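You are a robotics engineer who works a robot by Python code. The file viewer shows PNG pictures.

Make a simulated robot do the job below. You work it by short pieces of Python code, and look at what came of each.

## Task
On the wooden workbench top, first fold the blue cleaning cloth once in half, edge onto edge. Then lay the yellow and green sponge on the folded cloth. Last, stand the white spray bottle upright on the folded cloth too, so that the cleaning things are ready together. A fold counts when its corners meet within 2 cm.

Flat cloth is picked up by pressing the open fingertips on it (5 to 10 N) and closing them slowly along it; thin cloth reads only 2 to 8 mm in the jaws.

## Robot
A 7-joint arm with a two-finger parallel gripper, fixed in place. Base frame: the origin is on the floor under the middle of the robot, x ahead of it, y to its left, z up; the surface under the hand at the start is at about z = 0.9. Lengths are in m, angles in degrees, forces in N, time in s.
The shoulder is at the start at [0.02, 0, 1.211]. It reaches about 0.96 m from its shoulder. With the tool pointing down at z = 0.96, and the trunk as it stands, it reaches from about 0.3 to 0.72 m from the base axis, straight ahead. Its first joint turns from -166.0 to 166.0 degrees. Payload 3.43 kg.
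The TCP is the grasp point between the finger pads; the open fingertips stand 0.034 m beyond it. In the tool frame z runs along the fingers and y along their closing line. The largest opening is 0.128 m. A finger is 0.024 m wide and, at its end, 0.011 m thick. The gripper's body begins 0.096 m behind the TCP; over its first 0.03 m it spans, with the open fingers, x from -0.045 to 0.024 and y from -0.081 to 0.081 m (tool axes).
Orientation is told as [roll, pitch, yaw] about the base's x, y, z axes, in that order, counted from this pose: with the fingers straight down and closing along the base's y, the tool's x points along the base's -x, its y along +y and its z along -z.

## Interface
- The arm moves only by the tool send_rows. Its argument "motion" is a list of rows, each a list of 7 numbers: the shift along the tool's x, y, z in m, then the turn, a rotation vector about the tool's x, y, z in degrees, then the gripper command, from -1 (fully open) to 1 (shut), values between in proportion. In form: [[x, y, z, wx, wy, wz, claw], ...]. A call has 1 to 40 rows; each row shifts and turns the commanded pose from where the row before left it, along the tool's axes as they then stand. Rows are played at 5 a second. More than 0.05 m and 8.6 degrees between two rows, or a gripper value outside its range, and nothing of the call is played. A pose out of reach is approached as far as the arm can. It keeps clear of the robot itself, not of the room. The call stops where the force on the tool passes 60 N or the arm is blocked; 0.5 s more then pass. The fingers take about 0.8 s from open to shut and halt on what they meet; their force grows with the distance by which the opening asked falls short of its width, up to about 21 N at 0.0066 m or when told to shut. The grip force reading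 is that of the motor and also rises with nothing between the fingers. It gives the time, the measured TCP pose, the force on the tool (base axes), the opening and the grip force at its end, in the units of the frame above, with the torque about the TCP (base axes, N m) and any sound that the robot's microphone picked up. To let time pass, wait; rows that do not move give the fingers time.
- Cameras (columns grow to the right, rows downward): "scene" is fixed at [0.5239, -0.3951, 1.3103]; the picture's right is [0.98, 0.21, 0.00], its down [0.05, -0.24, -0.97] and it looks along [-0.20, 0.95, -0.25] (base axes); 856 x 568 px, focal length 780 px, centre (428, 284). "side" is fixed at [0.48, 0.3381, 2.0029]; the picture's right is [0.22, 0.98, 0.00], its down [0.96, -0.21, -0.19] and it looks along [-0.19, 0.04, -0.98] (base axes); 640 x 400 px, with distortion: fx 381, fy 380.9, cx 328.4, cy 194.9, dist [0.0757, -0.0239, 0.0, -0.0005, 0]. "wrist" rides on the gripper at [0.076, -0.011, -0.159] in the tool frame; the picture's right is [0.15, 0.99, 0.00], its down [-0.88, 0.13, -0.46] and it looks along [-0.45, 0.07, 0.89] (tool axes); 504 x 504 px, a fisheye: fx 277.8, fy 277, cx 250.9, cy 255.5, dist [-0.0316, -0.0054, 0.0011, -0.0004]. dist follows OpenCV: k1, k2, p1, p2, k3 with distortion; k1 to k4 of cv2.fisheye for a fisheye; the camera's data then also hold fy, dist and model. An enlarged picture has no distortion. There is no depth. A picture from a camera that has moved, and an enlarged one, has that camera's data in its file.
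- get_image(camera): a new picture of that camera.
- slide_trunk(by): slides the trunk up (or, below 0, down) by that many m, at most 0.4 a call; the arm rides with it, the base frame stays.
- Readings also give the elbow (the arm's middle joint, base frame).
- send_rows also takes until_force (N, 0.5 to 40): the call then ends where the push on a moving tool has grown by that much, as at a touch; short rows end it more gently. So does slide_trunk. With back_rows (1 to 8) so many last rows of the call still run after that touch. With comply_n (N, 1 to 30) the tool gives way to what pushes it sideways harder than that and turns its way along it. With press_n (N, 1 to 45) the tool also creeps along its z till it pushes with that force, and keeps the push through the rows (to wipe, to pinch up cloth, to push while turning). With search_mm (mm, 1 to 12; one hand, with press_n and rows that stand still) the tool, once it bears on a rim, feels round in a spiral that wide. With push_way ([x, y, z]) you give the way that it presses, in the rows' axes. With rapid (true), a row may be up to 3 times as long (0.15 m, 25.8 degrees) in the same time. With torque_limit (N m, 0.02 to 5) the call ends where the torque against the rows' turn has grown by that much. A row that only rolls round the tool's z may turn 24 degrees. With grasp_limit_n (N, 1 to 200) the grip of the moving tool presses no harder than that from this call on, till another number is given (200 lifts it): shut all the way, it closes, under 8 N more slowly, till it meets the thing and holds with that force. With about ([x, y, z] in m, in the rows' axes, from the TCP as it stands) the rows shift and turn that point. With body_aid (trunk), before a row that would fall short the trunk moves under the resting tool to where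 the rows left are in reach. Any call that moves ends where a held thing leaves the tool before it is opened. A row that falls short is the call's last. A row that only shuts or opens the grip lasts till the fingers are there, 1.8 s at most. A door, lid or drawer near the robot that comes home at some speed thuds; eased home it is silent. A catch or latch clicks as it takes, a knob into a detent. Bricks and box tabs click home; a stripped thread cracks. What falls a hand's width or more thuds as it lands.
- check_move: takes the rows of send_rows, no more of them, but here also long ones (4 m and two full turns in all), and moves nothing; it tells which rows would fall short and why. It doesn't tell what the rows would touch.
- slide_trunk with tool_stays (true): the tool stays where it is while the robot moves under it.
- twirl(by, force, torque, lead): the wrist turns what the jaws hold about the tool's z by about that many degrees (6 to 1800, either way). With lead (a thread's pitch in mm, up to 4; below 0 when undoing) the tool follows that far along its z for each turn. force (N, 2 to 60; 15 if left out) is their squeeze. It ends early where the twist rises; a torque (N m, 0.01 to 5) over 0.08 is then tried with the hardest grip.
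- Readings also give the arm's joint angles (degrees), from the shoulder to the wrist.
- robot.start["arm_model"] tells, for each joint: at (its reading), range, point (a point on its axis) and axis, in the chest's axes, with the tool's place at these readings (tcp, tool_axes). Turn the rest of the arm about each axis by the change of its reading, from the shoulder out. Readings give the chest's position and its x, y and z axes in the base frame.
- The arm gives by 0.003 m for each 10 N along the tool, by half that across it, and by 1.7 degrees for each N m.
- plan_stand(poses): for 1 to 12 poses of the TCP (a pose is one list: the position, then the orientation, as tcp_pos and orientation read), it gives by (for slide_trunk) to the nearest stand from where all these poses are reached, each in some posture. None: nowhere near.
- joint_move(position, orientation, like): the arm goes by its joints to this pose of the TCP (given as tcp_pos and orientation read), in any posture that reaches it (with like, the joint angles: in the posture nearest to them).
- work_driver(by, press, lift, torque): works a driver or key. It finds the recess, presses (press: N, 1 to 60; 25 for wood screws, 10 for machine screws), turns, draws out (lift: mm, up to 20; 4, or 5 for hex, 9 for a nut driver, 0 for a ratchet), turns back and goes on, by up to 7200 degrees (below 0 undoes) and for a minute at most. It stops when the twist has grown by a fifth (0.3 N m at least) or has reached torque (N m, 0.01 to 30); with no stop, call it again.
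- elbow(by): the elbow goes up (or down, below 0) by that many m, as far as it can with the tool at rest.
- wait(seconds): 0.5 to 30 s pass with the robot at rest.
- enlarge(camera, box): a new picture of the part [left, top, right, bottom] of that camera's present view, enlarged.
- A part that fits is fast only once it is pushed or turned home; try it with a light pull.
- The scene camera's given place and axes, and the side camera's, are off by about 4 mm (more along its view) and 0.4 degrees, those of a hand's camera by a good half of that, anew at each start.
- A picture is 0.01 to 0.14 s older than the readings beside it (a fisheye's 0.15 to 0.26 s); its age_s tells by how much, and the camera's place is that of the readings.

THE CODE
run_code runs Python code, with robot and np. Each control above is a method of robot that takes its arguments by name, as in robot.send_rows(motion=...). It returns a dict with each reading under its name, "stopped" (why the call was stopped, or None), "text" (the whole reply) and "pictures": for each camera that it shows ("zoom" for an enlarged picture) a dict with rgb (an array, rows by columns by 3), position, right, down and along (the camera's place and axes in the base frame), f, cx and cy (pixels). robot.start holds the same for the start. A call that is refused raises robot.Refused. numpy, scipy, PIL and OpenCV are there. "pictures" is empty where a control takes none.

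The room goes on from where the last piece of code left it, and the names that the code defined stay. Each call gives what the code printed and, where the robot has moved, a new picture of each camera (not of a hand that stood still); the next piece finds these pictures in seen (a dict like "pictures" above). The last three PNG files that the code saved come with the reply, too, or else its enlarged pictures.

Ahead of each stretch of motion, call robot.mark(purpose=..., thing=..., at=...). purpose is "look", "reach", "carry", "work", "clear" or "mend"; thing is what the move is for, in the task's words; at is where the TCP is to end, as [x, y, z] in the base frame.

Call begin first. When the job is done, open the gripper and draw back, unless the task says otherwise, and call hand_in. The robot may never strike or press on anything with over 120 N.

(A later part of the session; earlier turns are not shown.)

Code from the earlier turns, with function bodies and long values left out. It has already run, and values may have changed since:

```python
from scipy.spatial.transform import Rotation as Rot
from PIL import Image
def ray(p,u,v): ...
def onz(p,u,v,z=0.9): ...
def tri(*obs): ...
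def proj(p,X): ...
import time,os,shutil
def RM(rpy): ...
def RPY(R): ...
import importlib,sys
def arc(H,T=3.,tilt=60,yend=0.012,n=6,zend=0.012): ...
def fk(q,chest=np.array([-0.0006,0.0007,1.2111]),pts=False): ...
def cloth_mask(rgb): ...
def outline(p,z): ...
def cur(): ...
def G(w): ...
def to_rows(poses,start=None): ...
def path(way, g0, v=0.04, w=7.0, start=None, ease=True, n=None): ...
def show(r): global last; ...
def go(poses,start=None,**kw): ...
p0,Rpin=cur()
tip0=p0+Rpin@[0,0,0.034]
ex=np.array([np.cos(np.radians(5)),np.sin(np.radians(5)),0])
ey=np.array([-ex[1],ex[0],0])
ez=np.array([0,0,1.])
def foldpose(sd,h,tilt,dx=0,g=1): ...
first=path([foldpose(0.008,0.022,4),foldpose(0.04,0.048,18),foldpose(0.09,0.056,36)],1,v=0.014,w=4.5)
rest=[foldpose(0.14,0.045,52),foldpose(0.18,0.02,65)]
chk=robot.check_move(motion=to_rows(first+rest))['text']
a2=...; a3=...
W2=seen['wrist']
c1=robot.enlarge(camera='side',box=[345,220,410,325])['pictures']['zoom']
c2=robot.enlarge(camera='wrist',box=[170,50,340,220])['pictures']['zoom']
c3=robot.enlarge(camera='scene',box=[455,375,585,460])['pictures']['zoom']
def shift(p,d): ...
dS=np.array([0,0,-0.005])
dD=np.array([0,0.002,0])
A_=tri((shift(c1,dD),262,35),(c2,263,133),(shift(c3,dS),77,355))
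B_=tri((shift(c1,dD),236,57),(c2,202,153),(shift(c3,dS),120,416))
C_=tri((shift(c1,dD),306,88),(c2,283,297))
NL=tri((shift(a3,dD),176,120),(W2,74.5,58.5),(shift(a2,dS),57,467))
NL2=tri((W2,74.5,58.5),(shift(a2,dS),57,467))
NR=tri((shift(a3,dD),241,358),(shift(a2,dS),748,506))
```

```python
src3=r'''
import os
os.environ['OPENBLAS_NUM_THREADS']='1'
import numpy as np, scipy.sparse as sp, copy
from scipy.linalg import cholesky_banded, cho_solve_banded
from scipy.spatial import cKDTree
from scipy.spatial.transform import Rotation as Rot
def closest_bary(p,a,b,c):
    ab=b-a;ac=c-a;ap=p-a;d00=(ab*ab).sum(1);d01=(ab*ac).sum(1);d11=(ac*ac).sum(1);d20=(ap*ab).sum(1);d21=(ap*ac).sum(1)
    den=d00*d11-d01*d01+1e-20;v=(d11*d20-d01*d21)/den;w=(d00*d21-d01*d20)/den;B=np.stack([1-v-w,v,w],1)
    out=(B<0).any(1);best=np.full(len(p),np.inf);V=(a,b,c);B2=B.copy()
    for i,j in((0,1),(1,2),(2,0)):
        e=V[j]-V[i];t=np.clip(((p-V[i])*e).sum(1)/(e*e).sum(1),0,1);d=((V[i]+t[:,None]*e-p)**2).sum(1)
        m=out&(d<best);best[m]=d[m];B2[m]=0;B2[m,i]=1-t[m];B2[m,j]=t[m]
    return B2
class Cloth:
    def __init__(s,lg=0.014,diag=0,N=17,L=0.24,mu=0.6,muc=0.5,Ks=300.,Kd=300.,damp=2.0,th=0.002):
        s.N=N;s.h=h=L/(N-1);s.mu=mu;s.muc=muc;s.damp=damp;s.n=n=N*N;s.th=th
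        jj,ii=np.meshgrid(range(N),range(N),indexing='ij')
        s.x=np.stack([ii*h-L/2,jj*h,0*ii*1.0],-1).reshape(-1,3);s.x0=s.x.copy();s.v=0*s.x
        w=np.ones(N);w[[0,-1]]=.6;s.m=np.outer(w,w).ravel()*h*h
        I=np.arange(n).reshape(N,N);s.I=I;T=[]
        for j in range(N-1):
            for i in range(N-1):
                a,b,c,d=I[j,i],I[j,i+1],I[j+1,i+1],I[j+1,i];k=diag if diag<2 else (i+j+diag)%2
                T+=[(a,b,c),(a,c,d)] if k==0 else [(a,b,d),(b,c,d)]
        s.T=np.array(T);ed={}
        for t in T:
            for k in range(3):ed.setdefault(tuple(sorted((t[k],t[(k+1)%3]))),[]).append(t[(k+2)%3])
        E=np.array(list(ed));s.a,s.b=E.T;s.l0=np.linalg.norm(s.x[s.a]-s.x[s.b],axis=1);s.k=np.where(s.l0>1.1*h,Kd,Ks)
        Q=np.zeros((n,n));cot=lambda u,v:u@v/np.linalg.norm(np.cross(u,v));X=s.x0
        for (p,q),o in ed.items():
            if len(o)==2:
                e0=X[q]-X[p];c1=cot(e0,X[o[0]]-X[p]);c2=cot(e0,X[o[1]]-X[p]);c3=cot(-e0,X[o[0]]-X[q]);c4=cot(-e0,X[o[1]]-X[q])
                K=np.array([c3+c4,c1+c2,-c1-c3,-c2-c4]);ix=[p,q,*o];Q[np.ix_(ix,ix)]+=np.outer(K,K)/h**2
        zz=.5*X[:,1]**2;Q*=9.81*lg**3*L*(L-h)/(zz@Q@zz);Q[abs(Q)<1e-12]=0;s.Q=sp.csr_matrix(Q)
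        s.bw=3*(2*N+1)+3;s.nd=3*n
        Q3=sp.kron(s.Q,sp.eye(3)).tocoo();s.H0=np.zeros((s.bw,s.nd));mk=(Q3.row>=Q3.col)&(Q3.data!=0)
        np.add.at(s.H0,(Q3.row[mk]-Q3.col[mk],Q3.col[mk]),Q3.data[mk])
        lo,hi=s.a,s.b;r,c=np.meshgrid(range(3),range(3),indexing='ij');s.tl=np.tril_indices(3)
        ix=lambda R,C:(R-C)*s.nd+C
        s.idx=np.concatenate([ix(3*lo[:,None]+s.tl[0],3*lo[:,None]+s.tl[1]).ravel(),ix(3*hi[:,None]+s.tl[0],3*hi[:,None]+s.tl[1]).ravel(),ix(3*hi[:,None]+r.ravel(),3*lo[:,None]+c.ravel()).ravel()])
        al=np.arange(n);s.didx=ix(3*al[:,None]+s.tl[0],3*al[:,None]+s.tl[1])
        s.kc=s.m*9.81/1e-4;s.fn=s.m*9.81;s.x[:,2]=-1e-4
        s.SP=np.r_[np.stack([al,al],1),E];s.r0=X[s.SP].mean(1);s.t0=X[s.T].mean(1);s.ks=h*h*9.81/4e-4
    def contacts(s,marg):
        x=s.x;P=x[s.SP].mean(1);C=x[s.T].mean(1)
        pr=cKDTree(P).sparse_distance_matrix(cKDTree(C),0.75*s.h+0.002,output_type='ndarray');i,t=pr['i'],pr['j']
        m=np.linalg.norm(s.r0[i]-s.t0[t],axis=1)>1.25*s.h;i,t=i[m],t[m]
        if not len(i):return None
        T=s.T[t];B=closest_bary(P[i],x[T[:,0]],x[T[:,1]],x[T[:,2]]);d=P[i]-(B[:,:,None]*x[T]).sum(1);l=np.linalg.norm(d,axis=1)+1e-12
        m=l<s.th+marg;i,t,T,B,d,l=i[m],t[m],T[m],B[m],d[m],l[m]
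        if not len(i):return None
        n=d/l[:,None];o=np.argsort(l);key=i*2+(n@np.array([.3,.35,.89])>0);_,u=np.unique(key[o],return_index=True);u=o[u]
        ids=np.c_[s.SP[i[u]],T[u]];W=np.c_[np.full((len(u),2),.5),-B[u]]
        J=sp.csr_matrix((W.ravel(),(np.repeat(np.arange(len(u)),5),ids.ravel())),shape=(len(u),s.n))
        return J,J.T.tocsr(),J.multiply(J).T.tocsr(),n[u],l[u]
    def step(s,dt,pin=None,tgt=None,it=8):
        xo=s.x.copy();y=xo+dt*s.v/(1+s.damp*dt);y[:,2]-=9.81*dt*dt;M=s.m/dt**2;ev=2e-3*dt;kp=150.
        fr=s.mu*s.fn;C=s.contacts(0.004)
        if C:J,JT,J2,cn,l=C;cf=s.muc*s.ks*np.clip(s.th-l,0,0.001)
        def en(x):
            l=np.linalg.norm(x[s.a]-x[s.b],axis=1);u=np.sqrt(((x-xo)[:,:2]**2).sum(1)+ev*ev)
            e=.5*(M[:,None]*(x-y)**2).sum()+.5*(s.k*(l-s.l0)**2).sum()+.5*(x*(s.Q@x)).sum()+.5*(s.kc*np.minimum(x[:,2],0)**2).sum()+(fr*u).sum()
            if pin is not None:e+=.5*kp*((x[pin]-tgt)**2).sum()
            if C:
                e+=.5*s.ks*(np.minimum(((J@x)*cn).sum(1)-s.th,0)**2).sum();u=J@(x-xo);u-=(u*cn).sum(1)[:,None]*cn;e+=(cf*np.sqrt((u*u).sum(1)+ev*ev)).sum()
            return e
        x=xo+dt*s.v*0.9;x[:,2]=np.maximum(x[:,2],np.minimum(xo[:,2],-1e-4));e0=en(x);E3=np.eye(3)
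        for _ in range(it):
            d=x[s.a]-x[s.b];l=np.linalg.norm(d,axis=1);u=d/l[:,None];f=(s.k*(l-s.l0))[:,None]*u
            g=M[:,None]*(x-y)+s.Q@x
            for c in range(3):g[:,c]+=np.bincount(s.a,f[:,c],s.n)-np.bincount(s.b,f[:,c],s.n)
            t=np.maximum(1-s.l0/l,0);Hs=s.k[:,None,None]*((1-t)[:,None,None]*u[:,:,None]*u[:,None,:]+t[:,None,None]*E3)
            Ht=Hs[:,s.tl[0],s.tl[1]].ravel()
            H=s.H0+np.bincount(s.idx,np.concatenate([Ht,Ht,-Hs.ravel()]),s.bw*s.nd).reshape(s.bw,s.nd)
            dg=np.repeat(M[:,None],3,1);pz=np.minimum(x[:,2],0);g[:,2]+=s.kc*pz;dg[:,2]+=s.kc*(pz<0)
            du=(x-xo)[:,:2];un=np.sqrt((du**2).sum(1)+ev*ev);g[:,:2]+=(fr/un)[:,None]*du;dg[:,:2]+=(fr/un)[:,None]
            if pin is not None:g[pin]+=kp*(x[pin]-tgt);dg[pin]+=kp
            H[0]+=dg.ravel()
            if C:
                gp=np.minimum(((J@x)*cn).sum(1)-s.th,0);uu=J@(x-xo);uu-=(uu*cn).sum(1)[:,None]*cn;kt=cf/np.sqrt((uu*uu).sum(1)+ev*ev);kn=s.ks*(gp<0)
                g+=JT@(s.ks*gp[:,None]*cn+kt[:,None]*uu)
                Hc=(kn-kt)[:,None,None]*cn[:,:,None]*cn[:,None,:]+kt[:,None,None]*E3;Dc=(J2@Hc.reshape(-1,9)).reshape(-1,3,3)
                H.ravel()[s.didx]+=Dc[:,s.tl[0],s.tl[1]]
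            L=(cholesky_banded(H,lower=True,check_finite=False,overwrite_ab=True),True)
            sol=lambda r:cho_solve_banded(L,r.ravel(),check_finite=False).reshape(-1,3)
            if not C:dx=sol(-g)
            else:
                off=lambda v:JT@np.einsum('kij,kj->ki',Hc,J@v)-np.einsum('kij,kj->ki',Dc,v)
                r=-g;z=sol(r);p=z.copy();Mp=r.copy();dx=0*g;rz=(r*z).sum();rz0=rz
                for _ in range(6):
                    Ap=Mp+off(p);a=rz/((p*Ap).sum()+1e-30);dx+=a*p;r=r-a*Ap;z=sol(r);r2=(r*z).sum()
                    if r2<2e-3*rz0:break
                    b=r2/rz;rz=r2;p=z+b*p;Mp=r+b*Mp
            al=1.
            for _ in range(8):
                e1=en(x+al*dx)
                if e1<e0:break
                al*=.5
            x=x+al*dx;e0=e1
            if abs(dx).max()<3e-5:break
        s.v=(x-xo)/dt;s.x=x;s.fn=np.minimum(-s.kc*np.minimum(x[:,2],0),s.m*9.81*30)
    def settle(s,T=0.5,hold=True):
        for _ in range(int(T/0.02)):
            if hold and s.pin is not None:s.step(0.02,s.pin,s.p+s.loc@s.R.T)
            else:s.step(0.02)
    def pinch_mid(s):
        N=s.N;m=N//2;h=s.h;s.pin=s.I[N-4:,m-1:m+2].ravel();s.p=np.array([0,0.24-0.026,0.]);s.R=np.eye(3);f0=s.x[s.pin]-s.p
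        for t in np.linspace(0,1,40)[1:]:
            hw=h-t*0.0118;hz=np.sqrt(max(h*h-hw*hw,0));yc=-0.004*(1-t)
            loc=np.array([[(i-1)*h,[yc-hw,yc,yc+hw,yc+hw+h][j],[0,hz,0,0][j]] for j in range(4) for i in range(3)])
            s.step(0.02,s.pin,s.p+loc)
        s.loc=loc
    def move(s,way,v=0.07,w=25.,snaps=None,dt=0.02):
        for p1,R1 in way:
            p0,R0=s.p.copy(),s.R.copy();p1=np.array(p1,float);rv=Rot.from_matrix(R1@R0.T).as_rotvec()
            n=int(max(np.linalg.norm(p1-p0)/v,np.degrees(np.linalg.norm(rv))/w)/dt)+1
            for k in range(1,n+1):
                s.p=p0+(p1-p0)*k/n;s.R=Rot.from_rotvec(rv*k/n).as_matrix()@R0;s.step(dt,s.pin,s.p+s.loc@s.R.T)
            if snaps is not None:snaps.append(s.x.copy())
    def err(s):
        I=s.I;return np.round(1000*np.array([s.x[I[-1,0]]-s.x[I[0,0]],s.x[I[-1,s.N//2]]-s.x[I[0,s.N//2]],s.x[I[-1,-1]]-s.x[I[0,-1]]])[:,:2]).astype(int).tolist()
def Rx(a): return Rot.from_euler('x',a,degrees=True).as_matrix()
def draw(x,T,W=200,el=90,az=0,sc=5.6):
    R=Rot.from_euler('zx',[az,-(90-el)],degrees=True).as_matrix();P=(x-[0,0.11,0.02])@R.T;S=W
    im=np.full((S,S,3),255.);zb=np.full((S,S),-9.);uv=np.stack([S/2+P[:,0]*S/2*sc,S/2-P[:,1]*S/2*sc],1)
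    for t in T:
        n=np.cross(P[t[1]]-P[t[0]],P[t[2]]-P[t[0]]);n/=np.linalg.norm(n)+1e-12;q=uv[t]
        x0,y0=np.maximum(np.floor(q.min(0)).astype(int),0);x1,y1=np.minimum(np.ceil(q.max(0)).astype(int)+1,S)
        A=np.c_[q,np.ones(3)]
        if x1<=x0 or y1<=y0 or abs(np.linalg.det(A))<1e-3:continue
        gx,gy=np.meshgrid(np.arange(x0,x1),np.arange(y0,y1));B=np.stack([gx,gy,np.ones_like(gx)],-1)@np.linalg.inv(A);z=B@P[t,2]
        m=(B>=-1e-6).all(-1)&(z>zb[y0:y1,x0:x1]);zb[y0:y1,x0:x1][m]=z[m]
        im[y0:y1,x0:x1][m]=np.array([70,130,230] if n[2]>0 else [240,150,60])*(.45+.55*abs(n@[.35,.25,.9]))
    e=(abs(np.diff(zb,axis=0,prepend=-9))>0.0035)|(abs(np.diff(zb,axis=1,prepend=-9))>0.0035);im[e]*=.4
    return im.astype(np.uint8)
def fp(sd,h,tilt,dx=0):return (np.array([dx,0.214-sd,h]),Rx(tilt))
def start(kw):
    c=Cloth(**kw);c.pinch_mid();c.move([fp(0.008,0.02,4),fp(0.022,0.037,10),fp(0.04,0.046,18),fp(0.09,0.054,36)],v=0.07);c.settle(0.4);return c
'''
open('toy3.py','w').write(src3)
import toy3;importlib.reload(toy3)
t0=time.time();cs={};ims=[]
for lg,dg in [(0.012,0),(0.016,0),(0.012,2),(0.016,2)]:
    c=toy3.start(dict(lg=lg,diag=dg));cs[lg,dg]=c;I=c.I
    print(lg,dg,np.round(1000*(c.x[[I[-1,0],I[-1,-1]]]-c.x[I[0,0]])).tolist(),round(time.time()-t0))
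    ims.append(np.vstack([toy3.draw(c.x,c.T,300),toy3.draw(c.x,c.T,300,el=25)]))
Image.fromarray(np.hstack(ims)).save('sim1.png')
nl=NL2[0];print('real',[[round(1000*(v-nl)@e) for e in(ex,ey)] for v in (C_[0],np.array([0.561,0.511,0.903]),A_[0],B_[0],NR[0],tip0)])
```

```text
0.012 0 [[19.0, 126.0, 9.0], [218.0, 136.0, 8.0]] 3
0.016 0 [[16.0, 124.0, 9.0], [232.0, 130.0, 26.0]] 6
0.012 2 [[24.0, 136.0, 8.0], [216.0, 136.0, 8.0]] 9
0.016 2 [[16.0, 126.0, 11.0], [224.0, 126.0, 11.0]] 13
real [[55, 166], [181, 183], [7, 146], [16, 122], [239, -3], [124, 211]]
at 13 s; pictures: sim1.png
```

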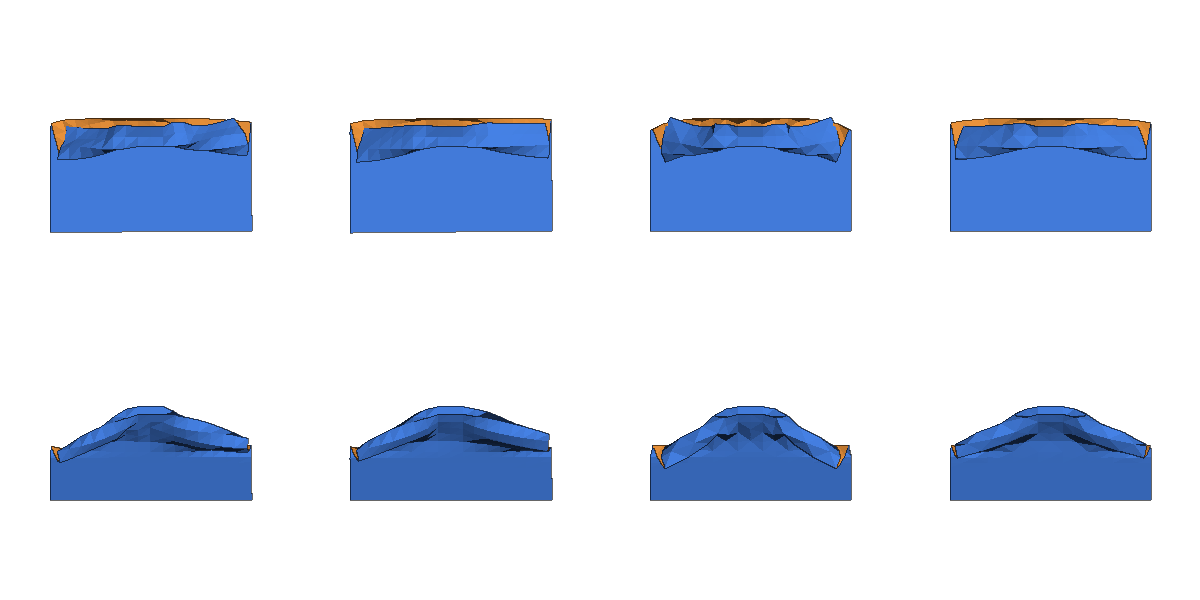

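```python
t0=time.time();ims=[]
P=[dict(lg=0.014,diag=0,Kd=1.5,mu=0.8),dict(lg=0.014,diag=2,Kd=1.5,mu=0.8),dict(lg=0.018,diag=2,Kd=3,mu=0.8),dict(lg=0.014,diag=2,Kd=8,mu=0.8),
   dict(lg=0.014,diag=0,Kd=10,Ks=10,mu=0.8),dict(lg=0.014,diag=1,Kd=10,Ks=10,mu=1.2),dict(lg=0.009,diag=0,Kd=30,Ks=30,mu=0.8),dict(lg=0.009,diag=2,Kd=5,mu=0.8),
   dict(lg=0.018,diag=2,Kd=0.5,mu=0.8),dict(lg=0.011,diag=2,Kd=0.5,mu=0.8)]
cs=[]
for kw in P:
    c=toy3.start(kw);cs.append(c);I=c.I
    print(kw,np.round(1000*(c.x[[I[-1,0],I[-1,-1]]]-c.x[I[0,0]])).tolist(),round(time.time()-t0))
    ims.append(np.vstack([toy3.draw(c.x,c.T,240,sc=7),toy3.draw(c.x,c.T,240,el=25,sc=7)[40:200]]))
Image.fromarray(np.vstack([np.hstack(ims[:5]),np.hstack(ims[5:])])).save('sim1.png')
```

```text
{'lg': 0.014, 'diag': 0, 'Kd': 1.5, 'mu': 0.8} [[67.0, 188.0, -0.0], [212.0, 150.0, 2.0]] 3
{'lg': 0.014, 'diag': 2, 'Kd': 1.5, 'mu': 0.8} [[70.0, 187.0, -0.0], [169.0, 187.0, -0.0]] 6
{'lg': 0.018, 'diag': 2, 'Kd': 3, 'mu': 0.8} [[76.0, 187.0, -1.0], [163.0, 187.0, -1.0]] 8
{'lg': 0.014, 'diag': 2, 'Kd': 8, 'mu': 0.8} [[79.0, 176.0, -0.0], [161.0, 176.0, -0.0]] 10
{'lg': 0.014, 'diag': 0, 'Kd': 10, 'Ks': 10, 'mu': 0.8} [[78.0, 189.0, 0.0], [224.0, 145.0, 2.0]] 13
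{'lg': 0.014, 'diag': 1, 'Kd': 10, 'Ks': 10, 'mu': 1.2} [[16.0, 148.0, 2.0], [166.0, 193.0, 0.0]] 16
{'lg': 0.009, 'diag': 0, 'Kd': 30, 'Ks': 30, 'mu': 0.8} [[88.0, 166.0, -0.0], [194.0, 160.0, -0.0]] 20
{'lg': 0.009, 'diag': 2, 'Kd': 5, 'mu': 0.8} [[57.0, 171.0, -0.0], [183.0, 171.0, -0.0]] 24
{'lg': 0.018, 'diag': 2, 'Kd': 0.5, 'mu': 0.8} [[71.0, 191.0, -0.0], [166.0, 191.0, -0.0]] 27
{'lg': 0.011, 'diag': 2, 'Kd': 0.5, 'mu': 0.8} [[53.0, 184.0, -0.0], [184.0, 184.0, -0.0]] 30
at 13 s; pictures: sim1.png
```

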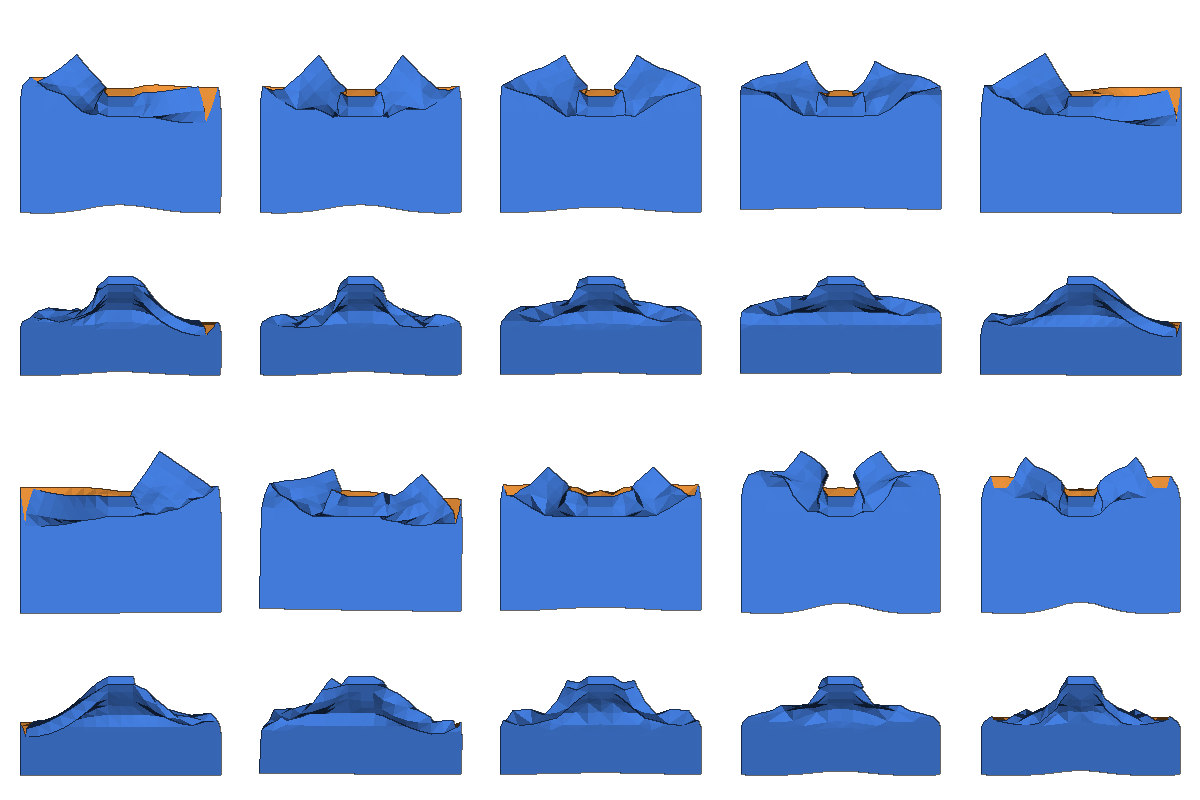

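```python
import copy
t0=time.time();ims=[]
P=[dict(lg=0.011,diag=1,Kd=20,Ks=20,mu=0.8),dict(lg=0.010,diag=1,Kd=10,Ks=10,mu=0.6),dict(lg=0.012,diag=1,Kd=5,Ks=5,mu=0.6),dict(lg=0.011,diag=1,Kd=3,mu=0.8),dict(lg=0.012,diag=1,Kd=1.5,Ks=30,mu=0.6),
   dict(lg=0.009,diag=1,Kd=60,Ks=60,mu=0.8),dict(lg=0.012,diag=1,Kd=10,Ks=10,mu=1.0,muc=1.0),dict(lg=0.013,diag=1,Kd=3,Ks=3,mu=0.5),dict(lg=0.011,diag=2,Kd=20,Ks=20,mu=0.8),dict(lg=0.012,diag=2,Kd=6,Ks=6,mu=0.6)]
cs=[]
for kw in P:
    c=toy3.start(kw);cs.append(c);I=c.I
    print(kw,np.round(1000*(c.x[[I[-1,0],I[-1,-1]]]-c.x[I[0,0]])).tolist(),round(time.time()-t0))
    ims.append(np.vstack([toy3.draw(c.x,c.T,240,sc=7),toy3.draw(c.x,c.T,240,el=25,sc=7)[40:200]]))
Image.fromarray(np.vstack([np.hstack(ims[:5]),np.hstack(ims[5:])])).save('sim1.png')
```

```text
{'lg': 0.011, 'diag': 1, 'Kd': 20, 'Ks': 20, 'mu': 0.8} [[17.0, 147.0, 2.0], [153.0, 182.0, -0.0]] 4
{'lg': 0.01, 'diag': 1, 'Kd': 10, 'Ks': 10, 'mu': 0.6} [[33.0, 166.0, -0.0], [164.0, 187.0, 0.0]] 8
{'lg': 0.012, 'diag': 1, 'Kd': 5, 'Ks': 5, 'mu': 0.6} [[57.0, 194.0, -0.0], [158.0, 197.0, 0.0]] 12
{'lg': 0.011, 'diag': 1, 'Kd': 3, 'mu': 0.8} [[27.0, 146.0, 2.0], [166.0, 184.0, -0.0]] 16
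{'lg': 0.012, 'diag': 1, 'Kd': 1.5, 'Ks': 30, 'mu': 0.6} [[29.0, 154.0, 2.0], [164.0, 195.0, -0.0]] 19
{'lg': 0.009, 'diag': 1, 'Kd': 60, 'Ks': 60, 'mu': 0.8} [[40.0, 153.0, -0.0], [158.0, 153.0, -0.0]] 24
{'lg': 0.012, 'diag': 1, 'Kd': 10, 'Ks': 10, 'mu': 1.0, 'muc': 1.0} [[17.0, 149.0, 2.0], [164.0, 192.0, 0.0]] 27
{'lg': 0.013, 'diag': 1, 'Kd': 3, 'Ks': 3, 'mu': 0.5} [[69.0, 206.0, -0.0], [155.0, 200.0, 0.0]] 31
{'lg': 0.011, 'diag': 2, 'Kd': 20, 'Ks': 20, 'mu': 0.8} [[87.0, 178.0, -0.0], [154.0, 178.0, -0.0]] 34
{'lg': 0.012, 'diag': 2, 'Kd': 6, 'Ks': 6, 'mu': 0.6} [[78.0, 187.0, -0.0], [161.0, 187.0, -0.0]] 36
at 13 s; pictures: sim1.png
```

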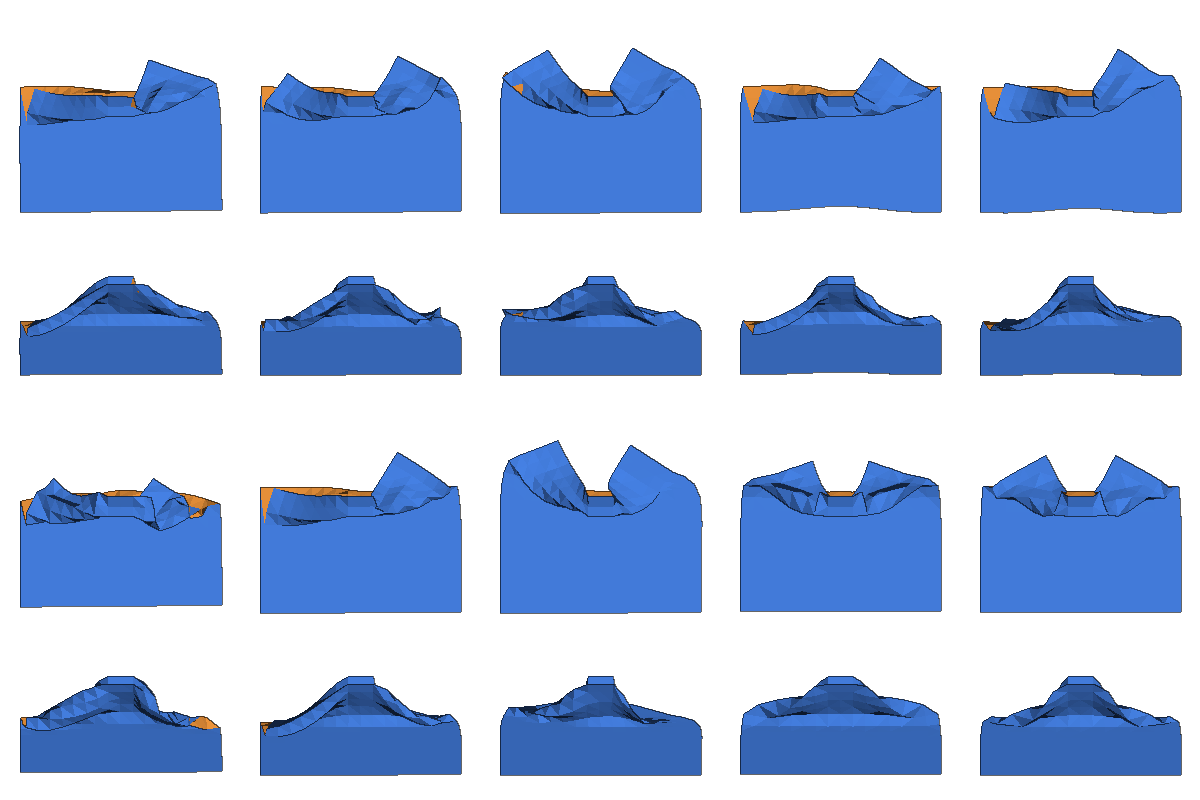

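```python
fp=toy3.fp
conts={'low':[fp(.12,.045,50),fp(.15,.035,62),fp(.185,.015,70)],
 'vlow':[fp(.11,.02,55),fp(.15,.012,70),fp(.185,.010,75)],
 'high':[fp(.10,.11,70),fp(.14,.085,90),fp(.185,.015,75)],
 'vhigh':[fp(.12,.15,90),fp(.16,.09,100),fp(.185,.015,75)],
 'tilt':[fp(.10,.07,90),fp(.15,.05,110),fp(.185,.02,80)]}
t0=time.time();rows=[]
for nm,way in conts.items():
    row=[]
    for k in (1,0):
        c=copy.deepcopy(cs[k]);sn=[];c.move(way,v=0.09,w=50,snaps=sn);c.settle(0.8,hold=False);sn.append(c.x.copy())
        print(nm,k,c.err(),round(time.time()-t0));row+=[toy3.draw(x,c.T,170,el=50,sc=6.5) for x in sn]
    rows.append(np.hstack(row))
Image.fromarray(np.vstack(rows)).save('sim1.png')
```

```text
low 1 [[0, 59], [-2, 56], [-89, 126]] 5
low 0 [[-2, 57], [-11, 38], [-79, 107]] 11
vlow 1 [[0, 60], [0, 56], [-62, 115]] 17
vlow 0 [[-2, 59], [-4, 55], [-82, 119]] 23
high 1 [[22, 79], [-8, 39], [-119, 100]] 31
high 0 [[8, 60], [1, 35], [-87, 103]] 37
vhigh 1 [[81, -8], [-34, 15], [-89, 81]] 46
vhigh 0 [[60, 63], [-10, 19], [-117, 74]] 54
tilt 1 [[0, 59], [-1, 54], [-87, 119]] 60
tilt 0 [[-3, 54], [-4, 46], [-92, 101]] 65
at 13 s; pictures: sim1.png
```

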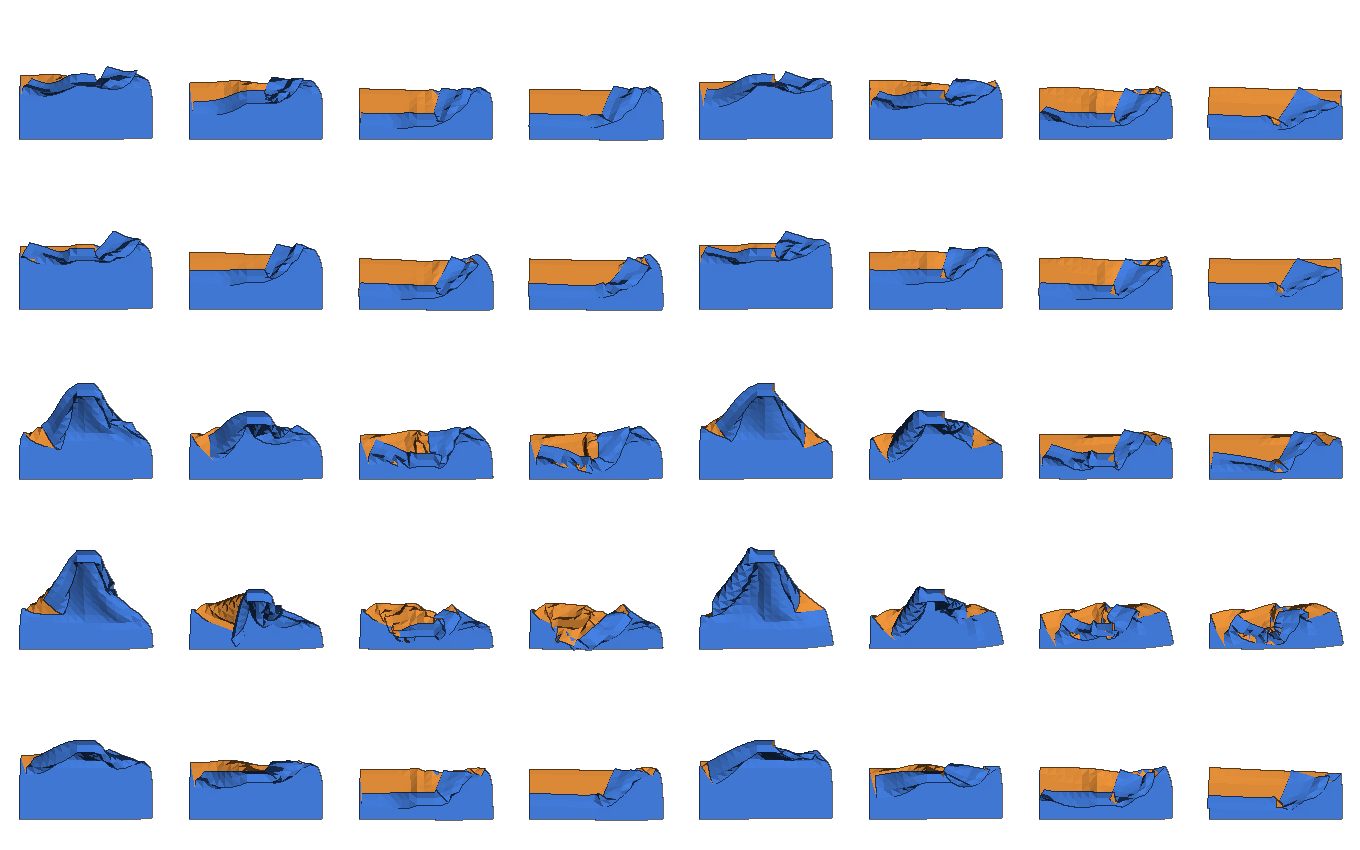

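```python
src4=r'''
from toy3 import *
def Rz(a): return Rot.from_euler('z',a,degrees=True).as_matrix()
def corner_info(c,side):
    I=c.I;N=c.N;i=0 if side<0 else N-1;i2=i-side*2
    p=c.x[I[-1,i]];d=p-(c.x[I[-3,i]]+c.x[I[-1,i2]]+c.x[I[-3,i2]])/3
    n=np.cross(c.x[I[-1,i]]-c.x[I[-1,i2]],c.x[I[-1,i]]-c.x[I[-3,i]])*side
    return I[-1,i],p.copy(),np.degrees(np.arctan2(d[1],d[0])),n[2]/np.linalg.norm(n)
def pinch_corner(c,side,depth=0.02,rel=0,w=0.03):
    # ridge along the corner's diagonal turned by rel; returns the yaw that undoes the corner's turn
    k,p,ang,nz=corner_info(c,side);d=Rz(ang)[:,0];ctr=p-d*depth;ctr[2]=0
    A=Rz(ang+rel);near=np.linalg.norm(c.x0-c.x0[k],axis=1)<0.055
    A0=Rz((45 if side>0 else 135)+rel);c0=c.x0[k]-Rz(45 if side>0 else 135)[:,0]*depth
    L=(c.x0-c0)@A0;m=near&(abs(L[:,0])<=0.0135)&(abs(L[:,1])<=w/2+0.011);pin=np.where(m)[0];L=L[pin]
    xs=c.x[pin].copy();z0=np.array([0,0,max(0,min(0.004,xs[:,2].min()))]);flat=ctr+z0+L@A.T
    for t in np.linspace(0,1,12)[1:]:c.step(0.02,pin,xs+(flat-xs)*t)
    for t in np.linspace(0,1,30)[1:]:
        hw=w/2-t*(w/2-0.003);a=np.arccos(hw/(w/2));loc=L.copy();ins=abs(L[:,1])<w/2
        loc[:,1]=np.where(ins,L[:,1]*np.cos(a),L[:,1]-np.sign(L[:,1])*(w/2-hw));loc[:,2]=np.where(ins,(w/2-abs(L[:,1]))*np.sin(a),0)
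        c.step(0.02,pin,ctr+z0+loc@A.T)
    c.pin=pin;c.p=ctr+z0;c.R=np.eye(3);c.loc=loc@A.T
    return ((45 if side>0 else 135)-ang+180)%360-180
def carry_corner(c,side,yaw,depth=0.02,H=0.05,tilt=85,snaps=None,over=0.0,zend=0.014):
    I=c.I;tg=c.x[I[0,0 if side<0 else -1]].copy();e=tg+[-side*depth*.707,depth*.707-over-zend*.6,0];e[2]=zend;p0=c.p.copy();way=[]
    for t,hh in [(0.08,.5),(0.35,1),(0.7,.9),(1,0)]:
        p=p0+(e-p0)*t;p[2]+=H*hh*(1-0.3*t);way.append((p,Rx(tilt*min(1,t*1.15))@Rz(yaw*min(1,t*1.3))))
    sn=[];c.move(way,v=0.1,w=50,snaps=sn);c.pin=None;c.settle(0.7,hold=False)
    if snaps is not None:snaps+=[sn[1],sn[3],c.x.copy()]
'''
open('toy4.py','w').write(src4)
import toy4;importlib.reload(toy4)
t0=time.time();rows=[]
base={}
for nm,way in {'here':[fp(.085,.015,30)],'back':[fp(.05,.045,20),fp(.0,.02,0),fp(-.025,.004,0)]}.items():
    c=copy.deepcopy(cs[1]);c.move(way,v=0.09,w=50);c.pin=None;c.settle(0.6,hold=False);base[nm]=c
    for order in ((-1,1),(1,-1)):
        d=copy.deepcopy(c);sn=[d.x.copy()]
        for side in order:
            info=toy4.corner_info(d,side);yaw=toy4.pinch_corner(d,side);toy4.carry_corner(d,side,yaw,snaps=sn)
            print(nm,side,np.round(info[1]*1000),round(info[2]),round(info[3],1),d.err(),round(time.time()-t0))
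        rows.append(np.hstack([toy3.draw(x,d.T,190,el=70,sc=6) for x in sn]))
Image.fromarray(np.vstack(rows)).save('sim1.png')
```

```text
here -1 [-105.  177.   -0.] 117 1.0 [[18, -8], [-25, 72], [-107, 166]] 8
here 1 [ 16. 171.  -0.] 121 1.0 [[1, -1], [1, 1], [0, -4]] 14
here 1 [ 55. 192.  -0.] 99 1.0 [[0, 107], [-4, 64], [-26, -5]] 21
here -1 [-120.  107.    3.] 120 1.0 [[10, -13], [-11, 32], [-22, -3]] 26
back -1 [-126.  248.   -0.] 139 1.0 [[16, -8], [-58, 94], [-122, 141]] 37
back 1 [  5. 165.  -1.] 138 1.0 [[2, 47], [2, 58], [-16, 26]] 47
back 1 [ 49. 203.  -1.] 110 1.0 [[65, 205], [16, 104], [-51, -8]] 54
back -1 [-52. 215.  -0.] 86 1.0 [[13, -21], [-6, 23], [-41, 1]] 60
at 13 s; pictures: sim1.png
```

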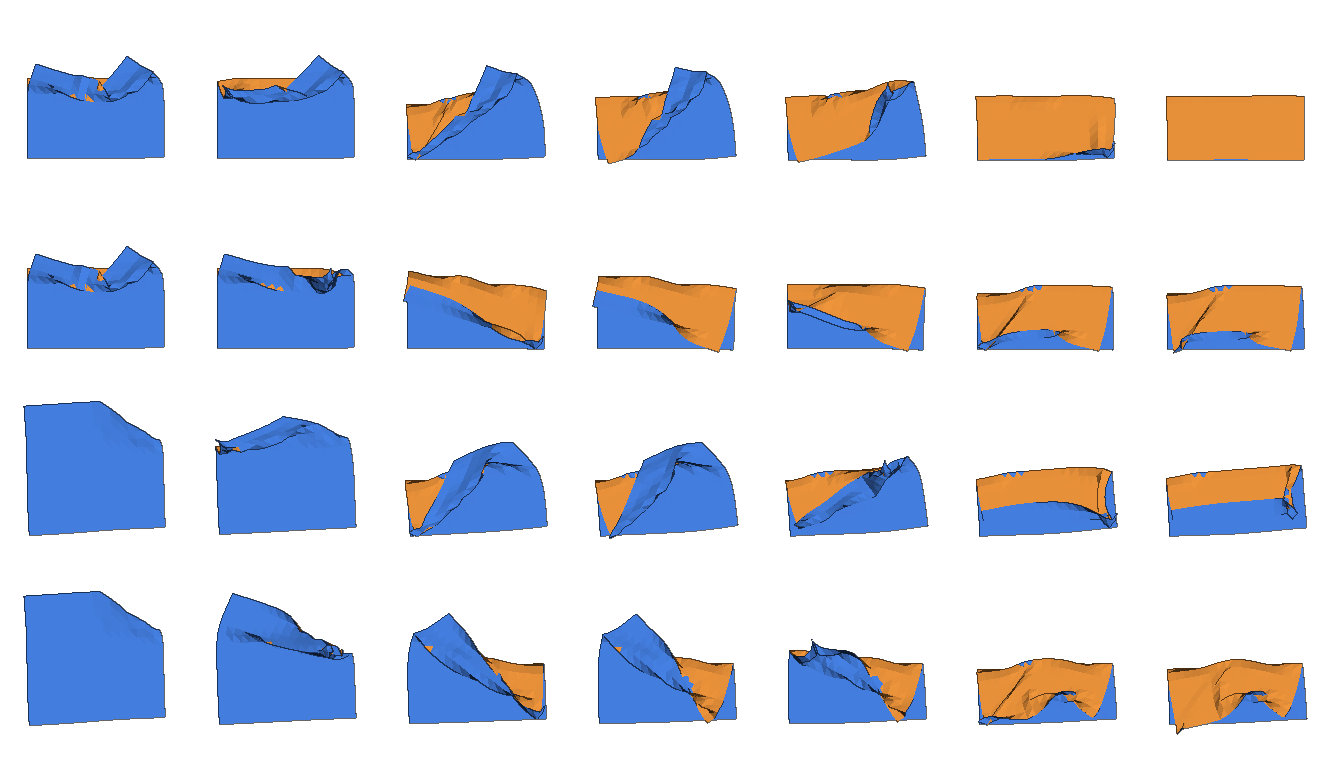

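```python
t0=time.time();rows=[]
for k in (1,0,5,2):
    row=[toy3.draw(cs[k].x,c.T,190,el=90,sc=6)]
    for way in ([fp(.10,.014,25)],[fp(.085,.014,20)],[fp(.07,.014,15)],[fp(.055,.014,10)],[fp(.06,.05,15),fp(.05,.014,10)],[fp(.075,.014,15,dx=-0.02)]):
        c=copy.deepcopy(cs[k]);c.move(way,v=0.09,w=50);c.pin=None;c.settle(0.5,hold=False);row.append(toy3.draw(c.x,c.T,190,el=90,sc=6))
    rows.append(np.hstack(row))
print(time.time()-t0)
Image.fromarray(np.vstack(rows)).save('sim1.png')
```

```text
61.04329204559326
at 13 s; pictures: sim1.png
```

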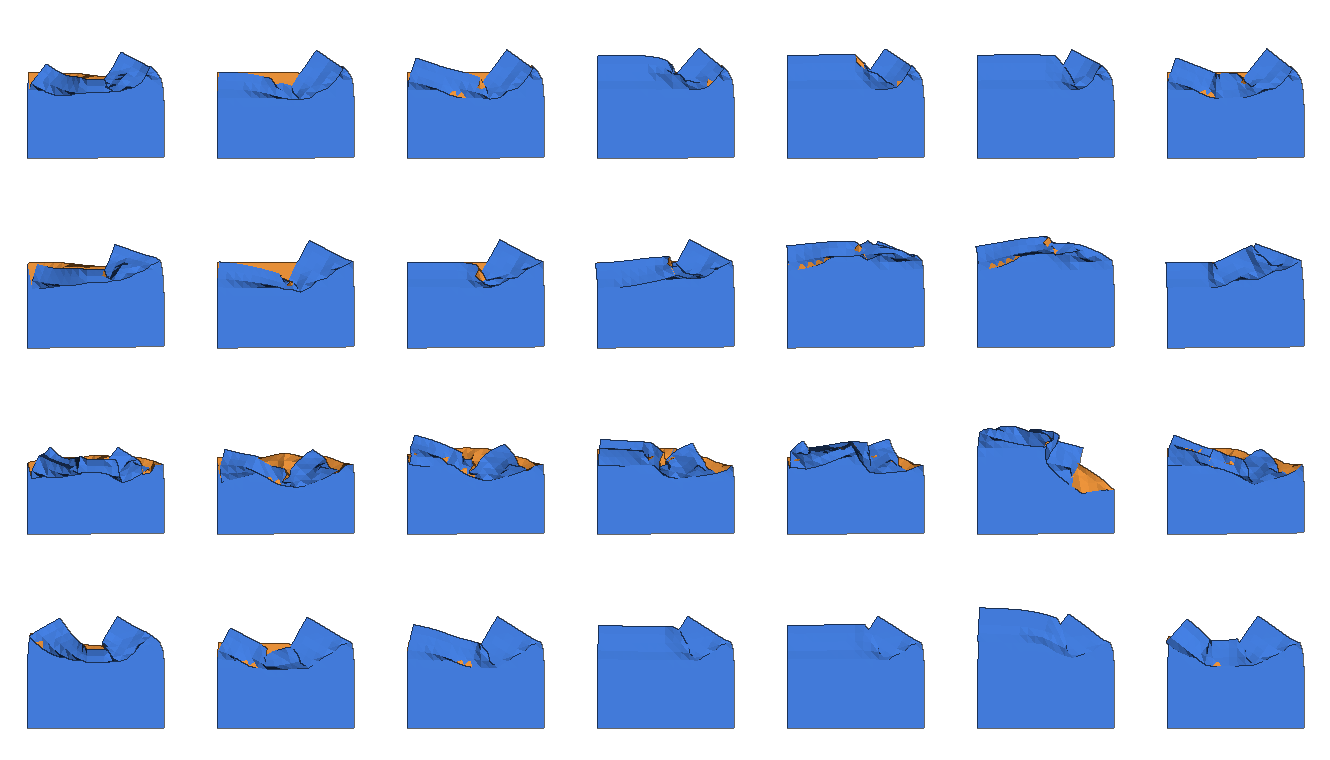

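```python
e=foldpose(0.076,0.013,17)
robot.mark(purpose='mend',thing='blue cleaning cloth',at=[float(v) for v in e[0]])
r=go(path([e],1,v=0.012,w=4))
def views(sbox=[440,340,720,530],dbox=[305,215,430,335]):
    return robot.enlarge(camera='scene',box=sbox)['pictures']['zoom'],robot.enlarge(camera='side',box=dbox)['pictures']['zoom']
a2,a3=views()
a1=robot.enlarge(camera='wrist',box=[150,40,350,240])['pictures']['zoom']
```

```text
{'stopped': None, 'clock': 14.8, 'tcp_pos': [0.5067, 0.4477, 0.9484], 'orientation': [17.5, -5.2, 3.3], 'force': [0.3, 0.5, -0.3], 'torque': [0.0, -0.01, -0.02], 'width': 0.007, 'grip_force': 17.3, 'joint angles': [-28.7, 55.1, 15.7, 77.6, -1.5, 34.5, 33.1], 'elbow': [0.2925, 0.1591, 1.3893], 'chest position': [-0.0005, 0.0006, 1.2111]}
at 15 s; pictures: scene, wrist, side, 046_zoom.png, 047_zoom.png, 048_zoom.png
```

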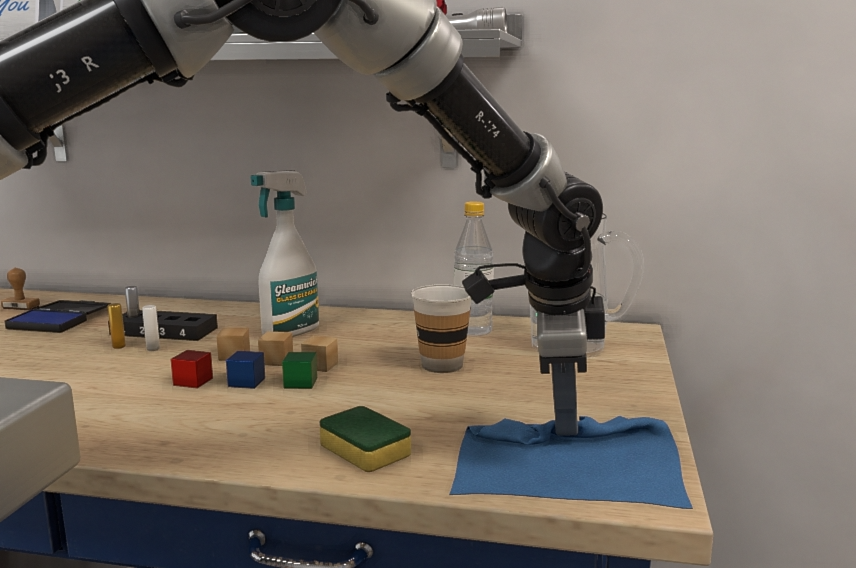

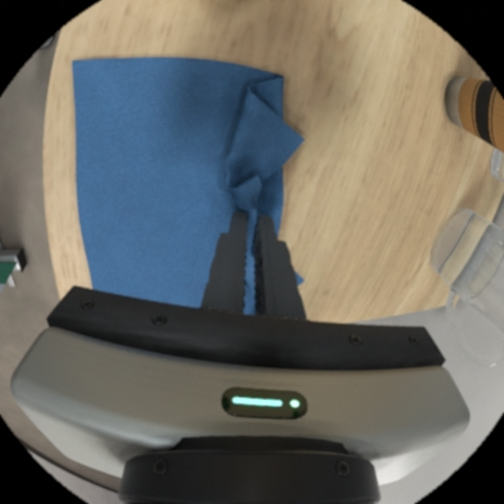

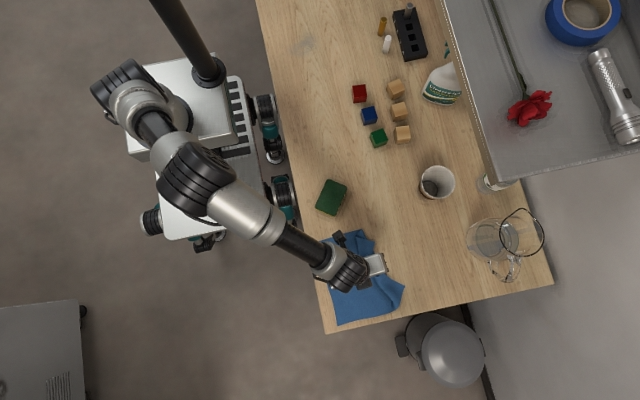

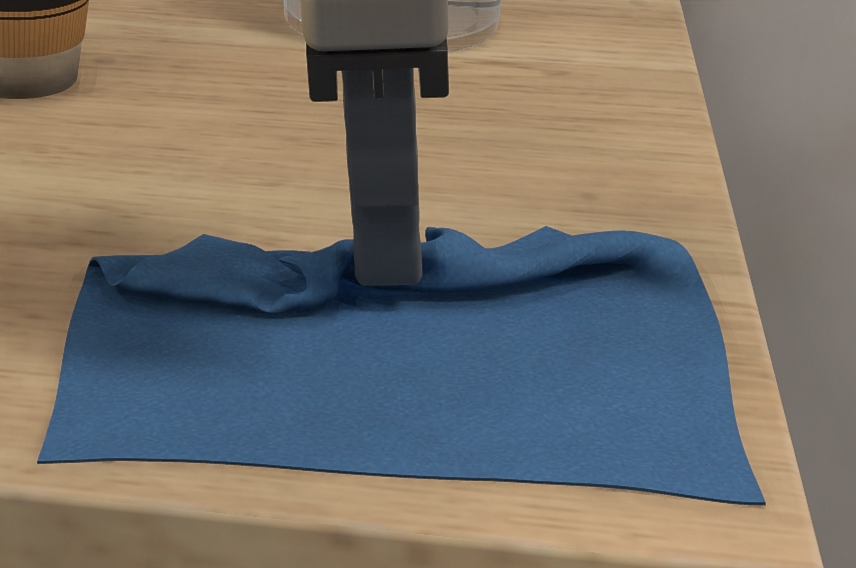

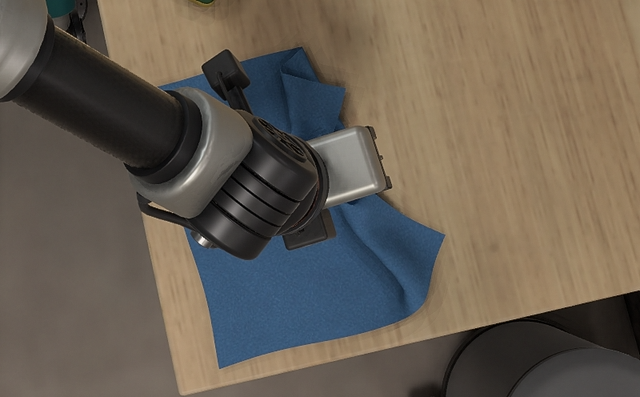

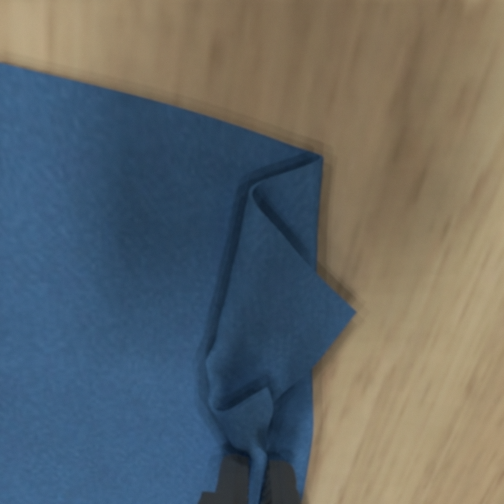

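```python
e=foldpose(0.048,0.011,8)
robot.mark(purpose='mend',thing='blue cleaning cloth',at=[float(v) for v in e[0]])
r=go(path([e],1,v=0.012,w=4))
a2,a3=views()
a1=robot.enlarge(camera='wrist',box=[150,40,350,240])['pictures']['zoom']
```

```text
{'stopped': None, 'clock': 16.3, 'tcp_pos': [0.5029, 0.4809, 0.9501], 'orientation': [8.3, -4.9, 4.2], 'force': [0.0, -0.1, -1.3], 'torque': [0.0, 0.02, 0.04], 'width': 0.007, 'grip_force': 17.1, 'joint angles': [-39.3, 60.4, 8.6, 63.1, -5.6, 48.0, 41.8], 'elbow': [0.2729, 0.2121, 1.3574], 'chest position': [-0.0006, 0.0006, 1.2111]}
at 16 s; pictures: scene, wrist, side, 051_zoom.png, 052_zoom.png, 053_zoom.png
```

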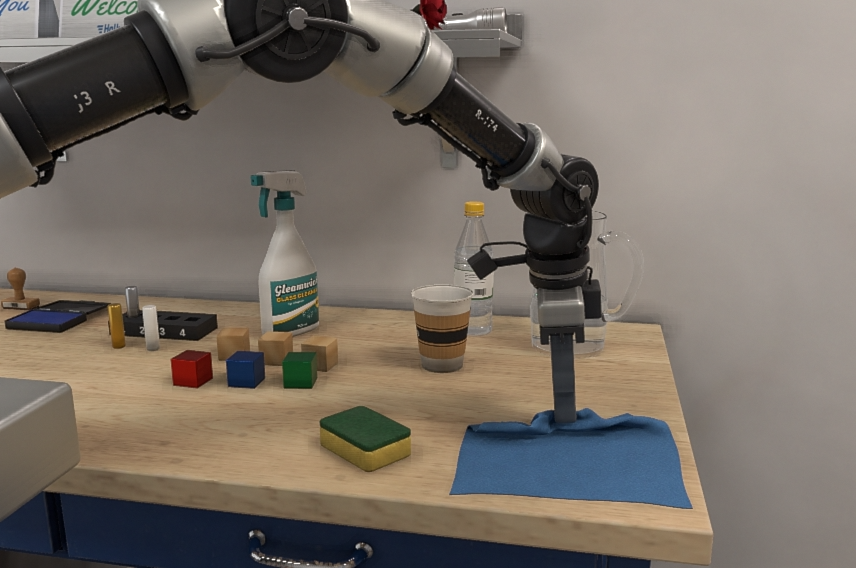

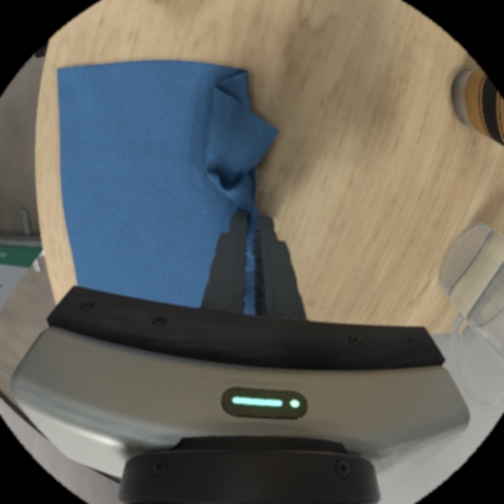

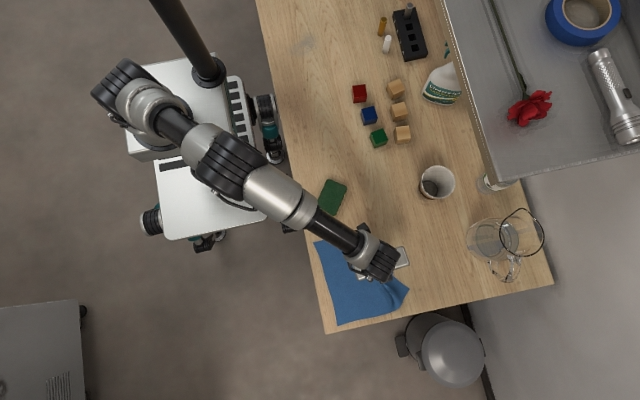

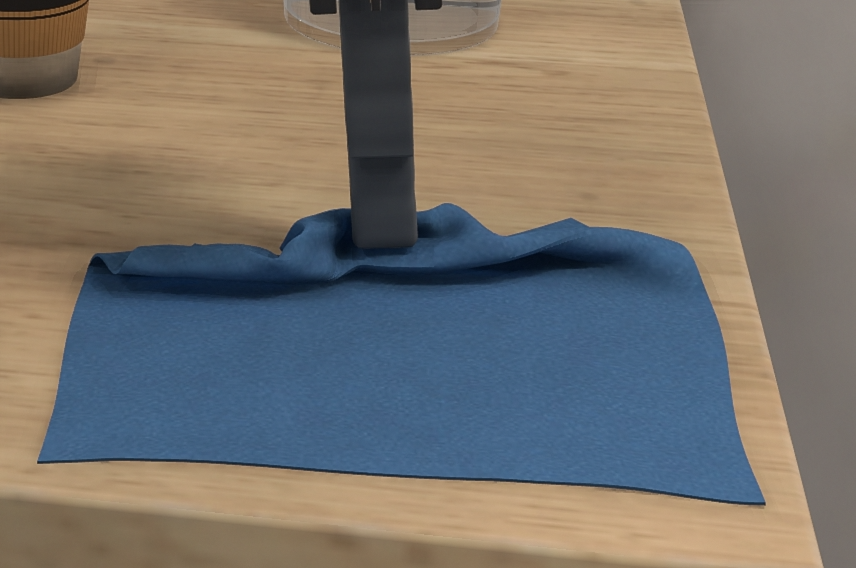

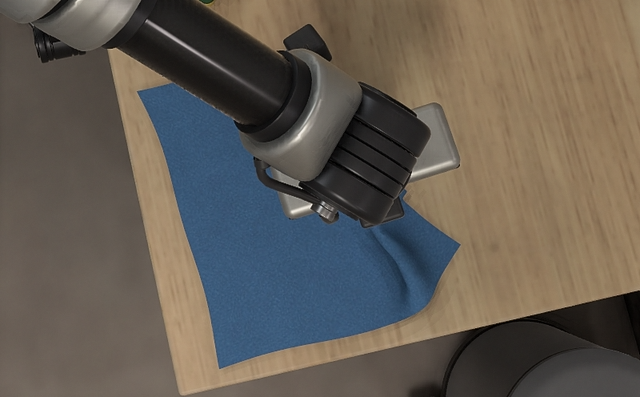

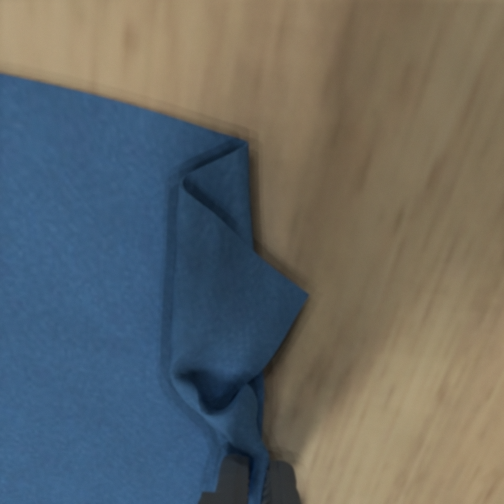

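```python
def cl(v): return [round(1000*float((np.array(v)-nl)@e)) for e in(ex,ey,ez)]
print('L',cl(onz(a1,308,294,0.903)),'A',cl(onz(a1,248,141,0.904)),'B',cl(onz(a1,183,181,0.906)),'fold edge',cl(onz(a1,254,252,0.904)),cl(onz(a1,263,400,0.904)))
R3=tri((shift(a3,dD),460,244),(shift(a2,dS),571,218));print('R',R3,cl(R3[0]))
# previous state, same zoom boxes of the fixed cameras
R2=tri((shift(a3,dD),445,236),(shift(a2,dS),547,226));L2=tri((shift(a3,dD),346,88),(shift(a2,dS),204,234));print(R2,cl(R2[0]),L2,cl(L2[0]))
print(cl(C_[0]),cl([0.561,0.511,0.903]))
```

```text
L [49, 175, 4] A [8, 146, 5] B [21, 126, 7] fold edge [38, 152, 5] [90, 164, 5]
R (array([0.5818, 0.5501, 0.9031]), [0.0008603346690557756, 0.0008603346690558986]) [205, 220, 4]
(array([0.5722, 0.5394, 0.9032]), [0.0003221969958401468, 0.00032219699584018984]) [194, 210, 4] (array([0.4342, 0.4867, 0.91  ]), [0.00032986484509406935, 0.000329864845093983]) [52, 170, 11]
[55, 166, 5] [181, 183, 4]
at 16 s; pictures: none, as the robot has not moved
```

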